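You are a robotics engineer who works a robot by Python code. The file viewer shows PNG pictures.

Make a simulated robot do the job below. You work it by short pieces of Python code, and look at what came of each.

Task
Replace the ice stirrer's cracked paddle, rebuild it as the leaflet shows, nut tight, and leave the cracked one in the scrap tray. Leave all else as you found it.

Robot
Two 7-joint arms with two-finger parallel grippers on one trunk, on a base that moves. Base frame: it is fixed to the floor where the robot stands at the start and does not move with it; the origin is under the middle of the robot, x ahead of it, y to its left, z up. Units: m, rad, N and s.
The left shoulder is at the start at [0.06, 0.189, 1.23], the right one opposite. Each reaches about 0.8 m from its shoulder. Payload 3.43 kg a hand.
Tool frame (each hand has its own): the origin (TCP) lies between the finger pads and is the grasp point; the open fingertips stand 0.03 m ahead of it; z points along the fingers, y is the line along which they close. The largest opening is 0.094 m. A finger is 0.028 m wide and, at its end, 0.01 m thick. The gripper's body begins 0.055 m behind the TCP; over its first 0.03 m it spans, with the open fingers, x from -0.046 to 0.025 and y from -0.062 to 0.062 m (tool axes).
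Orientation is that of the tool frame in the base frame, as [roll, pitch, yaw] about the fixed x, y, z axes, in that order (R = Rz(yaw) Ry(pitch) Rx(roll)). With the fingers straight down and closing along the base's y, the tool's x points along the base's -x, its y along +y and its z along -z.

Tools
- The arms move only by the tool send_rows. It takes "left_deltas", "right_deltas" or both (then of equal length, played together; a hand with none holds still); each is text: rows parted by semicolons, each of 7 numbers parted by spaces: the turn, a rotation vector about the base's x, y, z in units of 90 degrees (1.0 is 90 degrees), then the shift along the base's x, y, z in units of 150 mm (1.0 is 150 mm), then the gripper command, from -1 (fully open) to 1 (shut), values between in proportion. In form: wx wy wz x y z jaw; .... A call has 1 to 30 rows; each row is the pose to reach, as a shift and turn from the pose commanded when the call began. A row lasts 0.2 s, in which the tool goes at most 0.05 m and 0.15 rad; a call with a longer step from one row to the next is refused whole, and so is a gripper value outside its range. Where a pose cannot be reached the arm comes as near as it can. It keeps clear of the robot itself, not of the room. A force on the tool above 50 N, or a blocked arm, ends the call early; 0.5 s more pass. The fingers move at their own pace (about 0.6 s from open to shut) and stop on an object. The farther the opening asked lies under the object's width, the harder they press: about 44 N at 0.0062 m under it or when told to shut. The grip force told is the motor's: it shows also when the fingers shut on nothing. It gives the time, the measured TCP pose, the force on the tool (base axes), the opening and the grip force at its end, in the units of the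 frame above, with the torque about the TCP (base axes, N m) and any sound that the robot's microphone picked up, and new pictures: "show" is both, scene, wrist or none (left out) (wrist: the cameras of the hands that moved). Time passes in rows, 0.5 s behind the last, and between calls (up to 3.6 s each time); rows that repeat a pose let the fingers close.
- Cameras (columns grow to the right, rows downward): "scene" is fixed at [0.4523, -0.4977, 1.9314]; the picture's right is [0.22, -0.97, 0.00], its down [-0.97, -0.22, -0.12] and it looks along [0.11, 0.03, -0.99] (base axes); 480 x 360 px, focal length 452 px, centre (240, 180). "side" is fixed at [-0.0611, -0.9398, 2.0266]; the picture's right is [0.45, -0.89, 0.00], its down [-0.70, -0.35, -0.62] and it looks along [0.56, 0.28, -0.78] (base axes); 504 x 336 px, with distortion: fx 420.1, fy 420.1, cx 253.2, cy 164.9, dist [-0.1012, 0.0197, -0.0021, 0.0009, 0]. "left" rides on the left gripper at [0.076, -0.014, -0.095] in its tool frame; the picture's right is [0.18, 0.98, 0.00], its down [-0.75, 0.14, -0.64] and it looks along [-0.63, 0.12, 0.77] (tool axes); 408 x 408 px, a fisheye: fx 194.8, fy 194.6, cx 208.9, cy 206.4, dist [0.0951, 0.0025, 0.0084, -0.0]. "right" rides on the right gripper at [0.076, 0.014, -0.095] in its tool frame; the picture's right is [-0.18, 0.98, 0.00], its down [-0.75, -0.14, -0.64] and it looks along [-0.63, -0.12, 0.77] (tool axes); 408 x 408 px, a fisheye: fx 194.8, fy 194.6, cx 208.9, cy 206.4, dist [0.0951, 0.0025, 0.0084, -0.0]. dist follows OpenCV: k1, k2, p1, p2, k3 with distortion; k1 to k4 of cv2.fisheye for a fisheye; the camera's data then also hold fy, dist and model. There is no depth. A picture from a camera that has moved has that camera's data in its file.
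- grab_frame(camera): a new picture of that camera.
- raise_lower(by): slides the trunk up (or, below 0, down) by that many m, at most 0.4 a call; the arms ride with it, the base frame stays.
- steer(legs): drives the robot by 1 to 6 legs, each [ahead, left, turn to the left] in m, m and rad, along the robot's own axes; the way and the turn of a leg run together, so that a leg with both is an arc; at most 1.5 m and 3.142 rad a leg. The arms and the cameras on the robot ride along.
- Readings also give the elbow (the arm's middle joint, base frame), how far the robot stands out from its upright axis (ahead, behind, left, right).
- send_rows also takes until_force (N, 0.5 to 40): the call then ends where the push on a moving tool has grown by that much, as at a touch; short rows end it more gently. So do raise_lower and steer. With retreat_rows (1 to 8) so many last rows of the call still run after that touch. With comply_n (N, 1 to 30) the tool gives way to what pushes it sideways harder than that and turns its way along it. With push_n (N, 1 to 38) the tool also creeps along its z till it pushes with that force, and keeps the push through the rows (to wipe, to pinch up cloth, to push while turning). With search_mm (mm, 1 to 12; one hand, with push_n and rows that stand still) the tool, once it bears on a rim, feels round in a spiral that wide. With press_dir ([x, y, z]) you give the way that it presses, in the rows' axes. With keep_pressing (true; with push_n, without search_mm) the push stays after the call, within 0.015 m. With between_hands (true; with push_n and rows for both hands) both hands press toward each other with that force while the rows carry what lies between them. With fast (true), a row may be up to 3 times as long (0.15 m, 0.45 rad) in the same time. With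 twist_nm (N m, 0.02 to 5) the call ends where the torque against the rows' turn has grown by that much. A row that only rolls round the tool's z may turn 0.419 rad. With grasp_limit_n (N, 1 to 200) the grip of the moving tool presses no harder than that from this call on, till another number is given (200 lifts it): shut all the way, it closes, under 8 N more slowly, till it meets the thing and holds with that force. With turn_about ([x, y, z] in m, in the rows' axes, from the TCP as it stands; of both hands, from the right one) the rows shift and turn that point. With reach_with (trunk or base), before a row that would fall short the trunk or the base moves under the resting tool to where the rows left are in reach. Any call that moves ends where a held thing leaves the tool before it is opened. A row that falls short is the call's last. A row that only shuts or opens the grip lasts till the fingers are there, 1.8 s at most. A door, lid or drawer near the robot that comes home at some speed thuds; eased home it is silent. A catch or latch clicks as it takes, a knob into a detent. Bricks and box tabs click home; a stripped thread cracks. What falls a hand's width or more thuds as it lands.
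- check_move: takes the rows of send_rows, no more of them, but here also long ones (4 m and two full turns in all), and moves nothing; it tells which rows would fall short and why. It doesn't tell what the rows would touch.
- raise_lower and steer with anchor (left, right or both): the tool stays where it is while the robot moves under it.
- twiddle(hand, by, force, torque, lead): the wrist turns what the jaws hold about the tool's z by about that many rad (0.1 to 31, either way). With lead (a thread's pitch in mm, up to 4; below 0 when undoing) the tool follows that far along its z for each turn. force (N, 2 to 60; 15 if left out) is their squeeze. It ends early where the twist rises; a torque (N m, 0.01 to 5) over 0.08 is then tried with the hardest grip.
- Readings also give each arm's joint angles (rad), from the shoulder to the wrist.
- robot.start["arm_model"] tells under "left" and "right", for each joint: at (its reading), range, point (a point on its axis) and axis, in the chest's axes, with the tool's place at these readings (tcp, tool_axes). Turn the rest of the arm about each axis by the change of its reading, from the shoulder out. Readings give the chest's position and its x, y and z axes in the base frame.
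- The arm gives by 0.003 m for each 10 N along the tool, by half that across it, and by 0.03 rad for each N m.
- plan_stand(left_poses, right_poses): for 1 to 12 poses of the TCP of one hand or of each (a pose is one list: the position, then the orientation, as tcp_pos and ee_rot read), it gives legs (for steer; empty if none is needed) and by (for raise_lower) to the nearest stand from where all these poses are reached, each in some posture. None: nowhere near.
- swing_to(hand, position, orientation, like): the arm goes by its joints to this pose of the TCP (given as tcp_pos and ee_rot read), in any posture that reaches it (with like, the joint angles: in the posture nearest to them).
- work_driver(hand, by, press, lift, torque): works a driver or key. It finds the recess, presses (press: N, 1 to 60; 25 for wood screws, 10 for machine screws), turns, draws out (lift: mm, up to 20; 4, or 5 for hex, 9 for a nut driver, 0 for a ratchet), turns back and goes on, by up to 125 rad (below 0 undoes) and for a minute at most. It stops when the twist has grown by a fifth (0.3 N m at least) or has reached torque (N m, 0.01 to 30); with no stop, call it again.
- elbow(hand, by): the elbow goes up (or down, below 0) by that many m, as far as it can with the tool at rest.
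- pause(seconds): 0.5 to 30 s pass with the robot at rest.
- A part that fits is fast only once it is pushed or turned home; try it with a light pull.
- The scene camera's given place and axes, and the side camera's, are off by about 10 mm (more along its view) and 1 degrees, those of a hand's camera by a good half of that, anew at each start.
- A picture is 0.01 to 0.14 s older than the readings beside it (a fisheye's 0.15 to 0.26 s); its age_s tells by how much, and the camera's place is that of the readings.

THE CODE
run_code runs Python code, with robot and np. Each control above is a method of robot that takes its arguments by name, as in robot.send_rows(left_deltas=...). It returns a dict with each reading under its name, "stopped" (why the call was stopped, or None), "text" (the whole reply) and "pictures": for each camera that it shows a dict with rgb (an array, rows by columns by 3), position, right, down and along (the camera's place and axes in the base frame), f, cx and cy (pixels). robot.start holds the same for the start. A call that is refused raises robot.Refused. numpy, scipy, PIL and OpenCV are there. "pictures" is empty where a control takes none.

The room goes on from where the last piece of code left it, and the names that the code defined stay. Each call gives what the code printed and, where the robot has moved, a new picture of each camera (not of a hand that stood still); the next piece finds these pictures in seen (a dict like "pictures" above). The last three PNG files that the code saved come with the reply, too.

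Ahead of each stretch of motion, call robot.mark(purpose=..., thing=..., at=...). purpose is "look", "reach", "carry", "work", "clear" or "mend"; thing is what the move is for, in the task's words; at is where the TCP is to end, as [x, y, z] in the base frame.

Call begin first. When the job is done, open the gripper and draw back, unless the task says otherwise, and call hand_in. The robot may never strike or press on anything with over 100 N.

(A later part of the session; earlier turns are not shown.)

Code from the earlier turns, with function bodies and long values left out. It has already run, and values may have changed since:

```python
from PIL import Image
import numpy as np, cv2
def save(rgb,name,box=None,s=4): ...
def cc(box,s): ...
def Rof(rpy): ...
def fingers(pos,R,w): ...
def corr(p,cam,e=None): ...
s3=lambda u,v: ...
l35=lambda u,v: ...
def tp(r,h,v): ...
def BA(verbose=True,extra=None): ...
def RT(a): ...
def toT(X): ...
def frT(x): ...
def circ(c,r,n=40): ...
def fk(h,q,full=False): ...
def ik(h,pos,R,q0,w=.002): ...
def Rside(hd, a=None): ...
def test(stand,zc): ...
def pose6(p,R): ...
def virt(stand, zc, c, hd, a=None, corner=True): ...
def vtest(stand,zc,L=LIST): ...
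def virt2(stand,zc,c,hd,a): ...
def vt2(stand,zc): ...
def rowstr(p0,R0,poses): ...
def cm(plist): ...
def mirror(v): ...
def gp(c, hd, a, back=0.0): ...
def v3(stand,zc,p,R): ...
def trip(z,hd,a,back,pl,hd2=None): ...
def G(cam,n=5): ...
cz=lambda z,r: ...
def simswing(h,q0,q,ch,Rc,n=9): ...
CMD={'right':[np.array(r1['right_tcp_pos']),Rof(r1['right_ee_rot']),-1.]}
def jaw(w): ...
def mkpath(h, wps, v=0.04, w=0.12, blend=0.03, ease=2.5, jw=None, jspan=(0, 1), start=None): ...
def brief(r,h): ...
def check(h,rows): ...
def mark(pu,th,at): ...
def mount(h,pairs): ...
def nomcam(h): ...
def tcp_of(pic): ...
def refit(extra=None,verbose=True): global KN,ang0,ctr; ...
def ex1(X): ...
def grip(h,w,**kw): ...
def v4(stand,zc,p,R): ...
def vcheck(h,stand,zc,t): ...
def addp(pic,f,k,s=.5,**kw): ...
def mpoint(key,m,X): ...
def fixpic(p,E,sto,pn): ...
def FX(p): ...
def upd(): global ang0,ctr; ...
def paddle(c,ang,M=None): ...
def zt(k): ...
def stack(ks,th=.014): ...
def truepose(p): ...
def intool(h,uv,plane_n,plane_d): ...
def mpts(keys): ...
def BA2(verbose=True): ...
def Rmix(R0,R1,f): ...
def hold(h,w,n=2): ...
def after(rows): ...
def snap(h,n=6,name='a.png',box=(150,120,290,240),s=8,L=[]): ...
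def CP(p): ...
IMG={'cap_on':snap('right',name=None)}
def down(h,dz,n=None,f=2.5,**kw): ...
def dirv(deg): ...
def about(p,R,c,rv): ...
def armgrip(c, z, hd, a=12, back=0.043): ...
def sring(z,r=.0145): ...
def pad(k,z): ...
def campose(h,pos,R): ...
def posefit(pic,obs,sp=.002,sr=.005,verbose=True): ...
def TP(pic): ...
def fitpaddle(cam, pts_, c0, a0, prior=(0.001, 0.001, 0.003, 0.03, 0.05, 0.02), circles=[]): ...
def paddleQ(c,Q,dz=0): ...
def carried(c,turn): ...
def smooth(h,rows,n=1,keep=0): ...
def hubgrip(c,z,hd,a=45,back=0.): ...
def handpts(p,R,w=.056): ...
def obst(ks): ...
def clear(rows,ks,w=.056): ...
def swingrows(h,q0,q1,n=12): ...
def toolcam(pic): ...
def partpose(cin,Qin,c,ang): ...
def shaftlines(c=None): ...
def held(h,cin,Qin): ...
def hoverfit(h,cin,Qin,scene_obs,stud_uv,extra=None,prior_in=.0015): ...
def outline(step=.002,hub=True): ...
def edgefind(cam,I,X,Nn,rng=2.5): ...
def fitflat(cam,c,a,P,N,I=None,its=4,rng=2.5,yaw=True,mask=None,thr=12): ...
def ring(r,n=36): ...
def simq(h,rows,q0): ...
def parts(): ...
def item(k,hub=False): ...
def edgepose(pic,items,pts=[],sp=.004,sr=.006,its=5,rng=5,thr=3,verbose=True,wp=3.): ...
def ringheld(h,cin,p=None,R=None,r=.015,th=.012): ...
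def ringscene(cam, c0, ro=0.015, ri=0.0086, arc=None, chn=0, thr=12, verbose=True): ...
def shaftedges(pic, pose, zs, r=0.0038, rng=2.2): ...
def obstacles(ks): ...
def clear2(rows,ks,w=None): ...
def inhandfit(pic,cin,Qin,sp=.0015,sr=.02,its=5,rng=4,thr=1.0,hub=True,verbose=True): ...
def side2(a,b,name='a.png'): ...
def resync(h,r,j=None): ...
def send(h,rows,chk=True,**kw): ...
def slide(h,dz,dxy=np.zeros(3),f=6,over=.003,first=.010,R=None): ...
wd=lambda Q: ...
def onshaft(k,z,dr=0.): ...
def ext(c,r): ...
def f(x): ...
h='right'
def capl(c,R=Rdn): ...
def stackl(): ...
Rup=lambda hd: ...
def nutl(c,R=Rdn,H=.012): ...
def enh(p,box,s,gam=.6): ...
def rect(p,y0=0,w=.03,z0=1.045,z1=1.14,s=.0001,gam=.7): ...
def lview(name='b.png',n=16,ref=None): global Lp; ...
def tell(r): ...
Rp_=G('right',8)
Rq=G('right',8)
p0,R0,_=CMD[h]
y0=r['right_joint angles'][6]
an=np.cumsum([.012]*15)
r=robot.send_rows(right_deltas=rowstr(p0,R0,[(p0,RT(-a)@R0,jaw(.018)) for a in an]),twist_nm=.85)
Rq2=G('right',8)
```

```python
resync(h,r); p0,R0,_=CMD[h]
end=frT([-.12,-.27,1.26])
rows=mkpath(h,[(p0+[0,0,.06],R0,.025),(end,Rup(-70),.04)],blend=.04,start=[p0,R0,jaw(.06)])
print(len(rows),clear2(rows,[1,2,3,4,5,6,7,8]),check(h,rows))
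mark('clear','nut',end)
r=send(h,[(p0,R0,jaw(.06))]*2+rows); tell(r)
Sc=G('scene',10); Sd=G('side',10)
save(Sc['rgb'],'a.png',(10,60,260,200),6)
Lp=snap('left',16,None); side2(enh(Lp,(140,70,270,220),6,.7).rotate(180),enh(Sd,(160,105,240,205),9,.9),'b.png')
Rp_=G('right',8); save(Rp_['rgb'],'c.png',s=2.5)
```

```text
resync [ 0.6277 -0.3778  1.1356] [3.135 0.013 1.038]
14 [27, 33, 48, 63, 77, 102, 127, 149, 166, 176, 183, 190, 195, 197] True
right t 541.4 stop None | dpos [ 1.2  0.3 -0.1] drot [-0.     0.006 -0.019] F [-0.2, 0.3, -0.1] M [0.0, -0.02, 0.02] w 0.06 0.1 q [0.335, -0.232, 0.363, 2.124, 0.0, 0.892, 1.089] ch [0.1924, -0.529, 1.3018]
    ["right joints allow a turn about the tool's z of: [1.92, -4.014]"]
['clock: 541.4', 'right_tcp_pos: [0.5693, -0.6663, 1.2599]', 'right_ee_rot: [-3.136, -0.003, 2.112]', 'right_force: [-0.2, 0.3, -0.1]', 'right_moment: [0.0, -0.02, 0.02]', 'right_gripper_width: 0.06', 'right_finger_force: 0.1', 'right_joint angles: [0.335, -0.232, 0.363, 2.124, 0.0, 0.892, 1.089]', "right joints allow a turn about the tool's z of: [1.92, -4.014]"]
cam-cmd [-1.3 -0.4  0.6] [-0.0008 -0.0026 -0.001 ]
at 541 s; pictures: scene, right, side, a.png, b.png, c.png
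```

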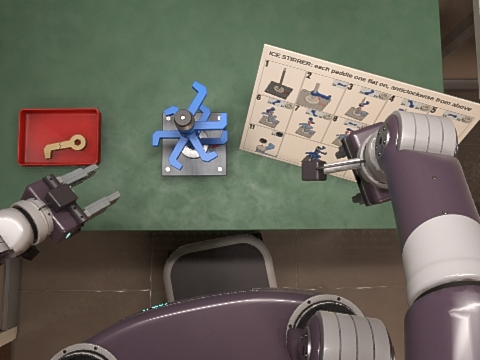

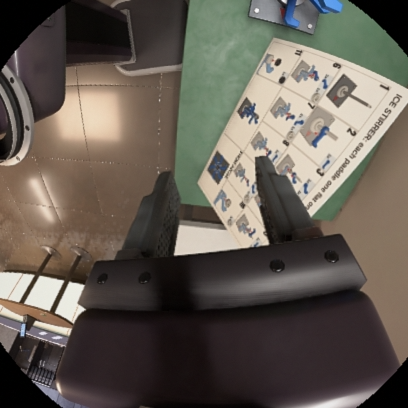

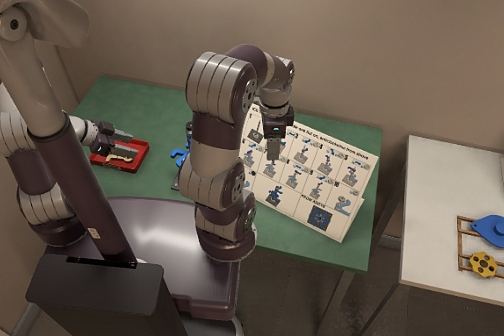

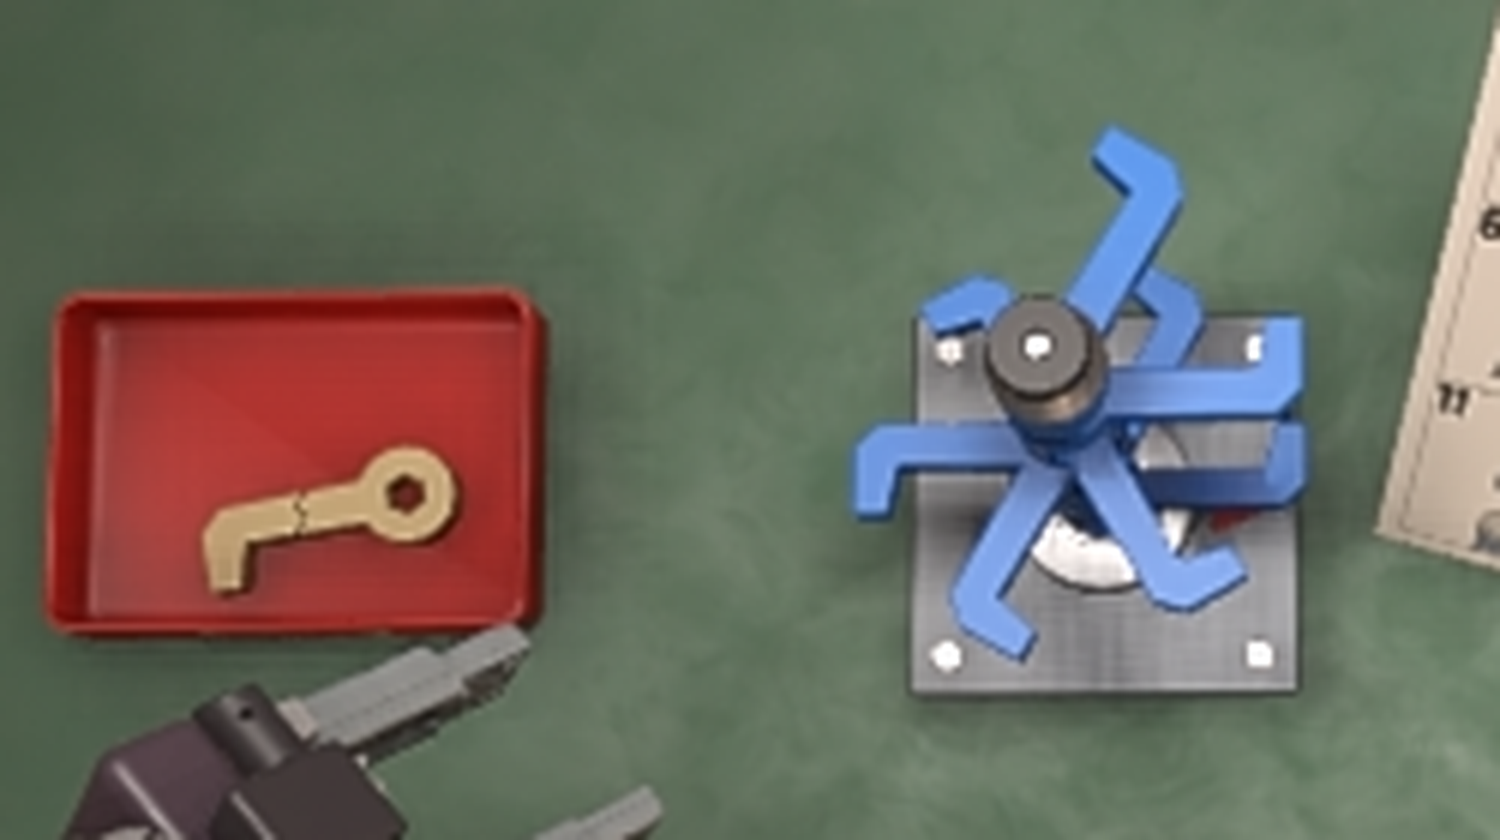

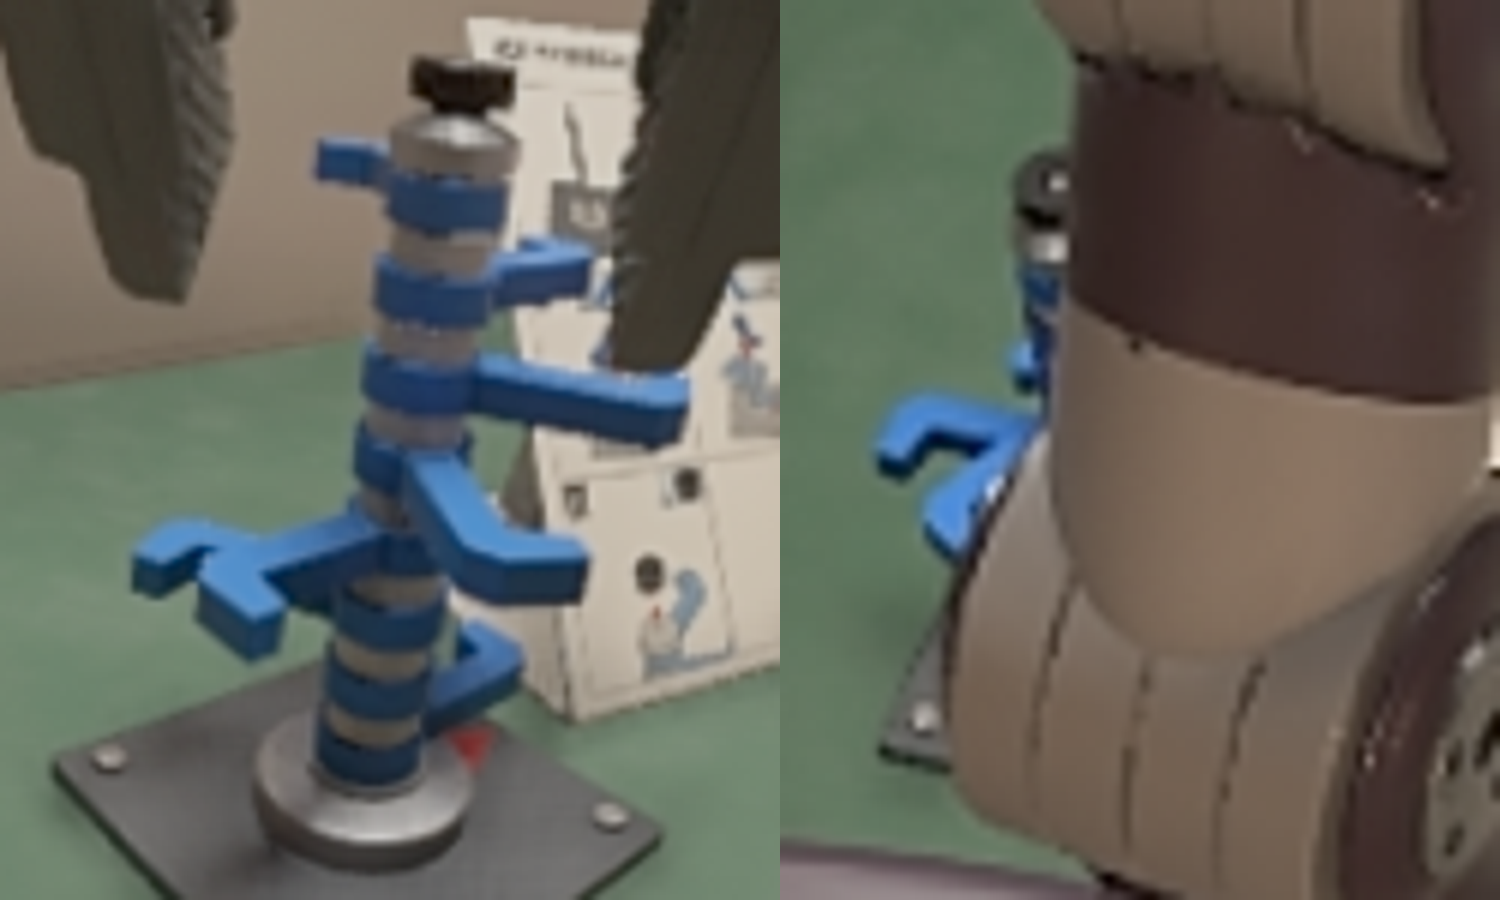

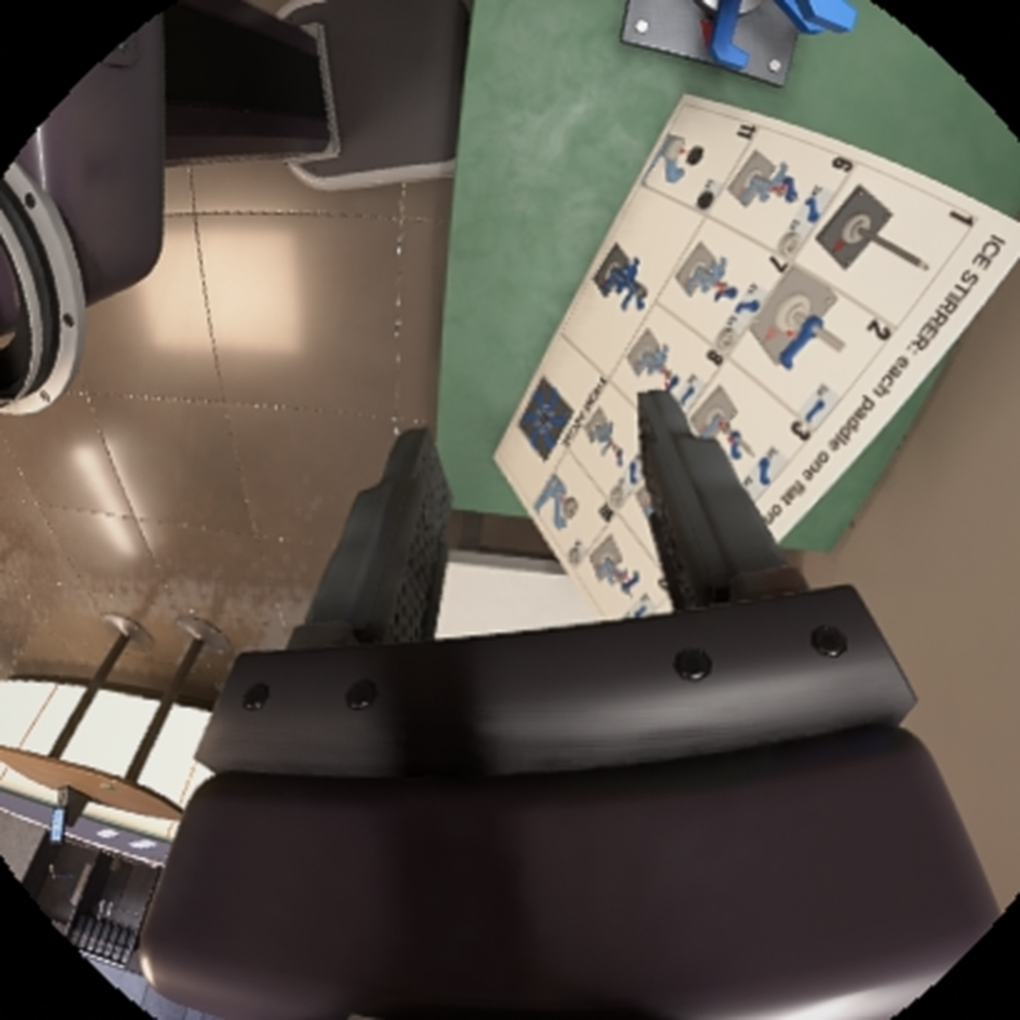

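```python
s0=robot.start['pictures']['scene']
box=(0,30,480,235); a=Image.fromarray(s0['rgb']).crop(box).resize((1440,615),Image.LANCZOS); b=Image.fromarray(Sc['rgb']).crop(box).resize((1440,615),Image.LANCZOS)
W=Image.new('RGB',(1440,1230)); W.paste(a,(0,0)); W.paste(b,(0,615)); W.save('a.png')
side2(enh(s0,(140,70,240,185),7,1.),enh(Sc,(140,70,240,185),7,1.),'b.png')
```

```text
at 541 s; pictures: a.png, b.png
```

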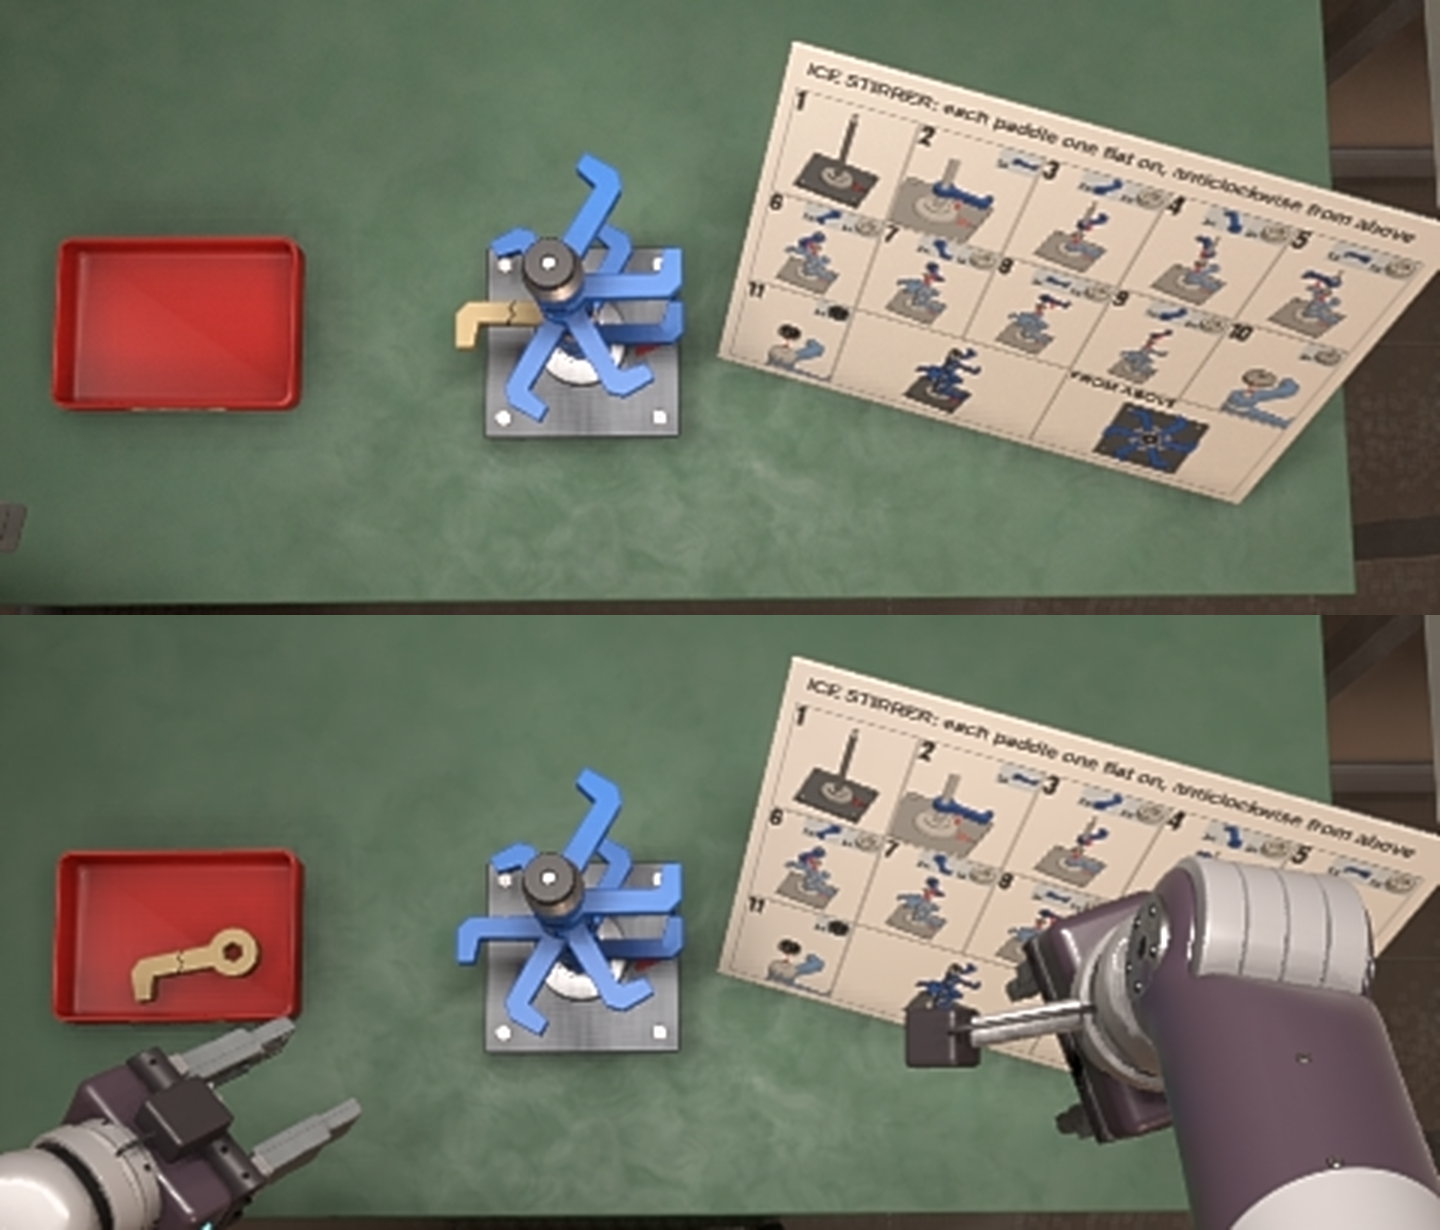

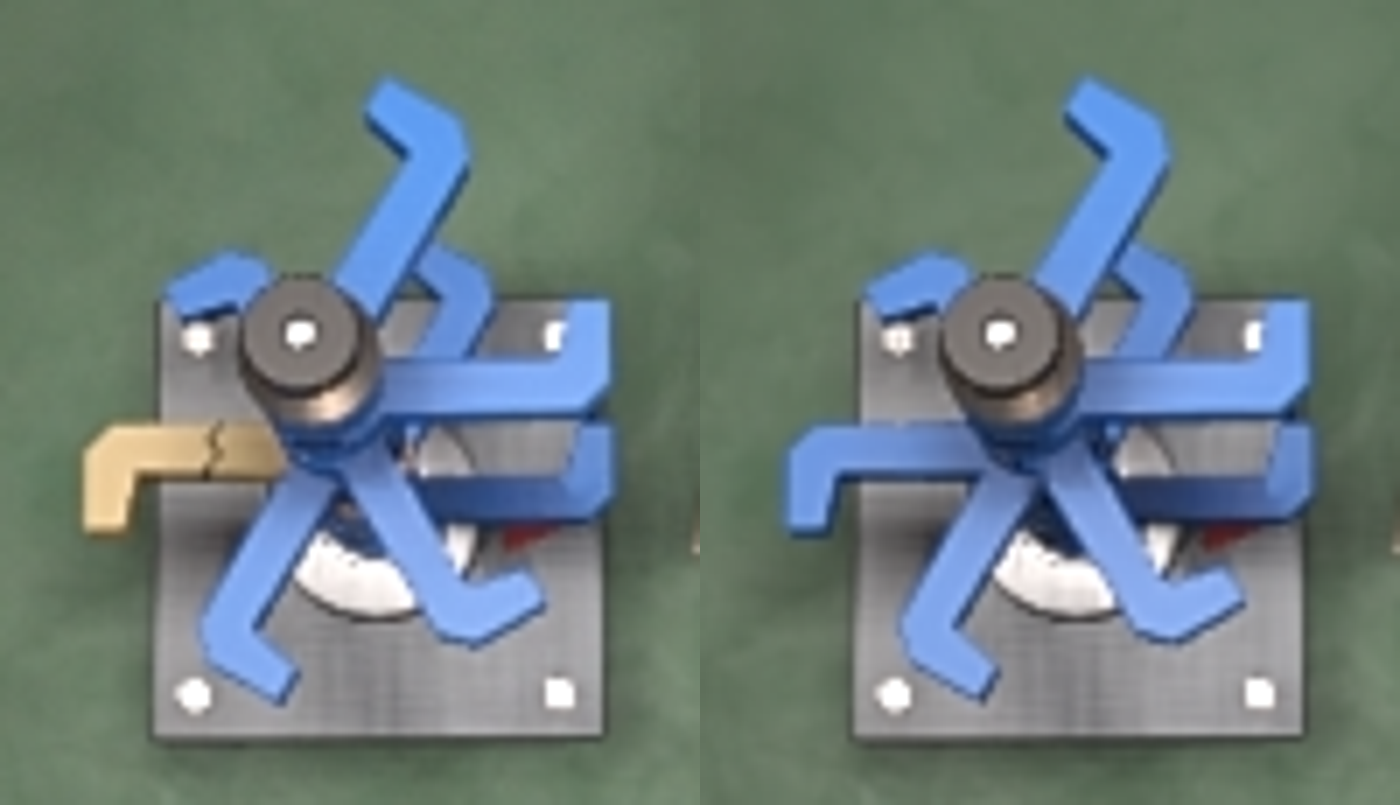

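Request:
hand_in()

```text
Handed in.
```

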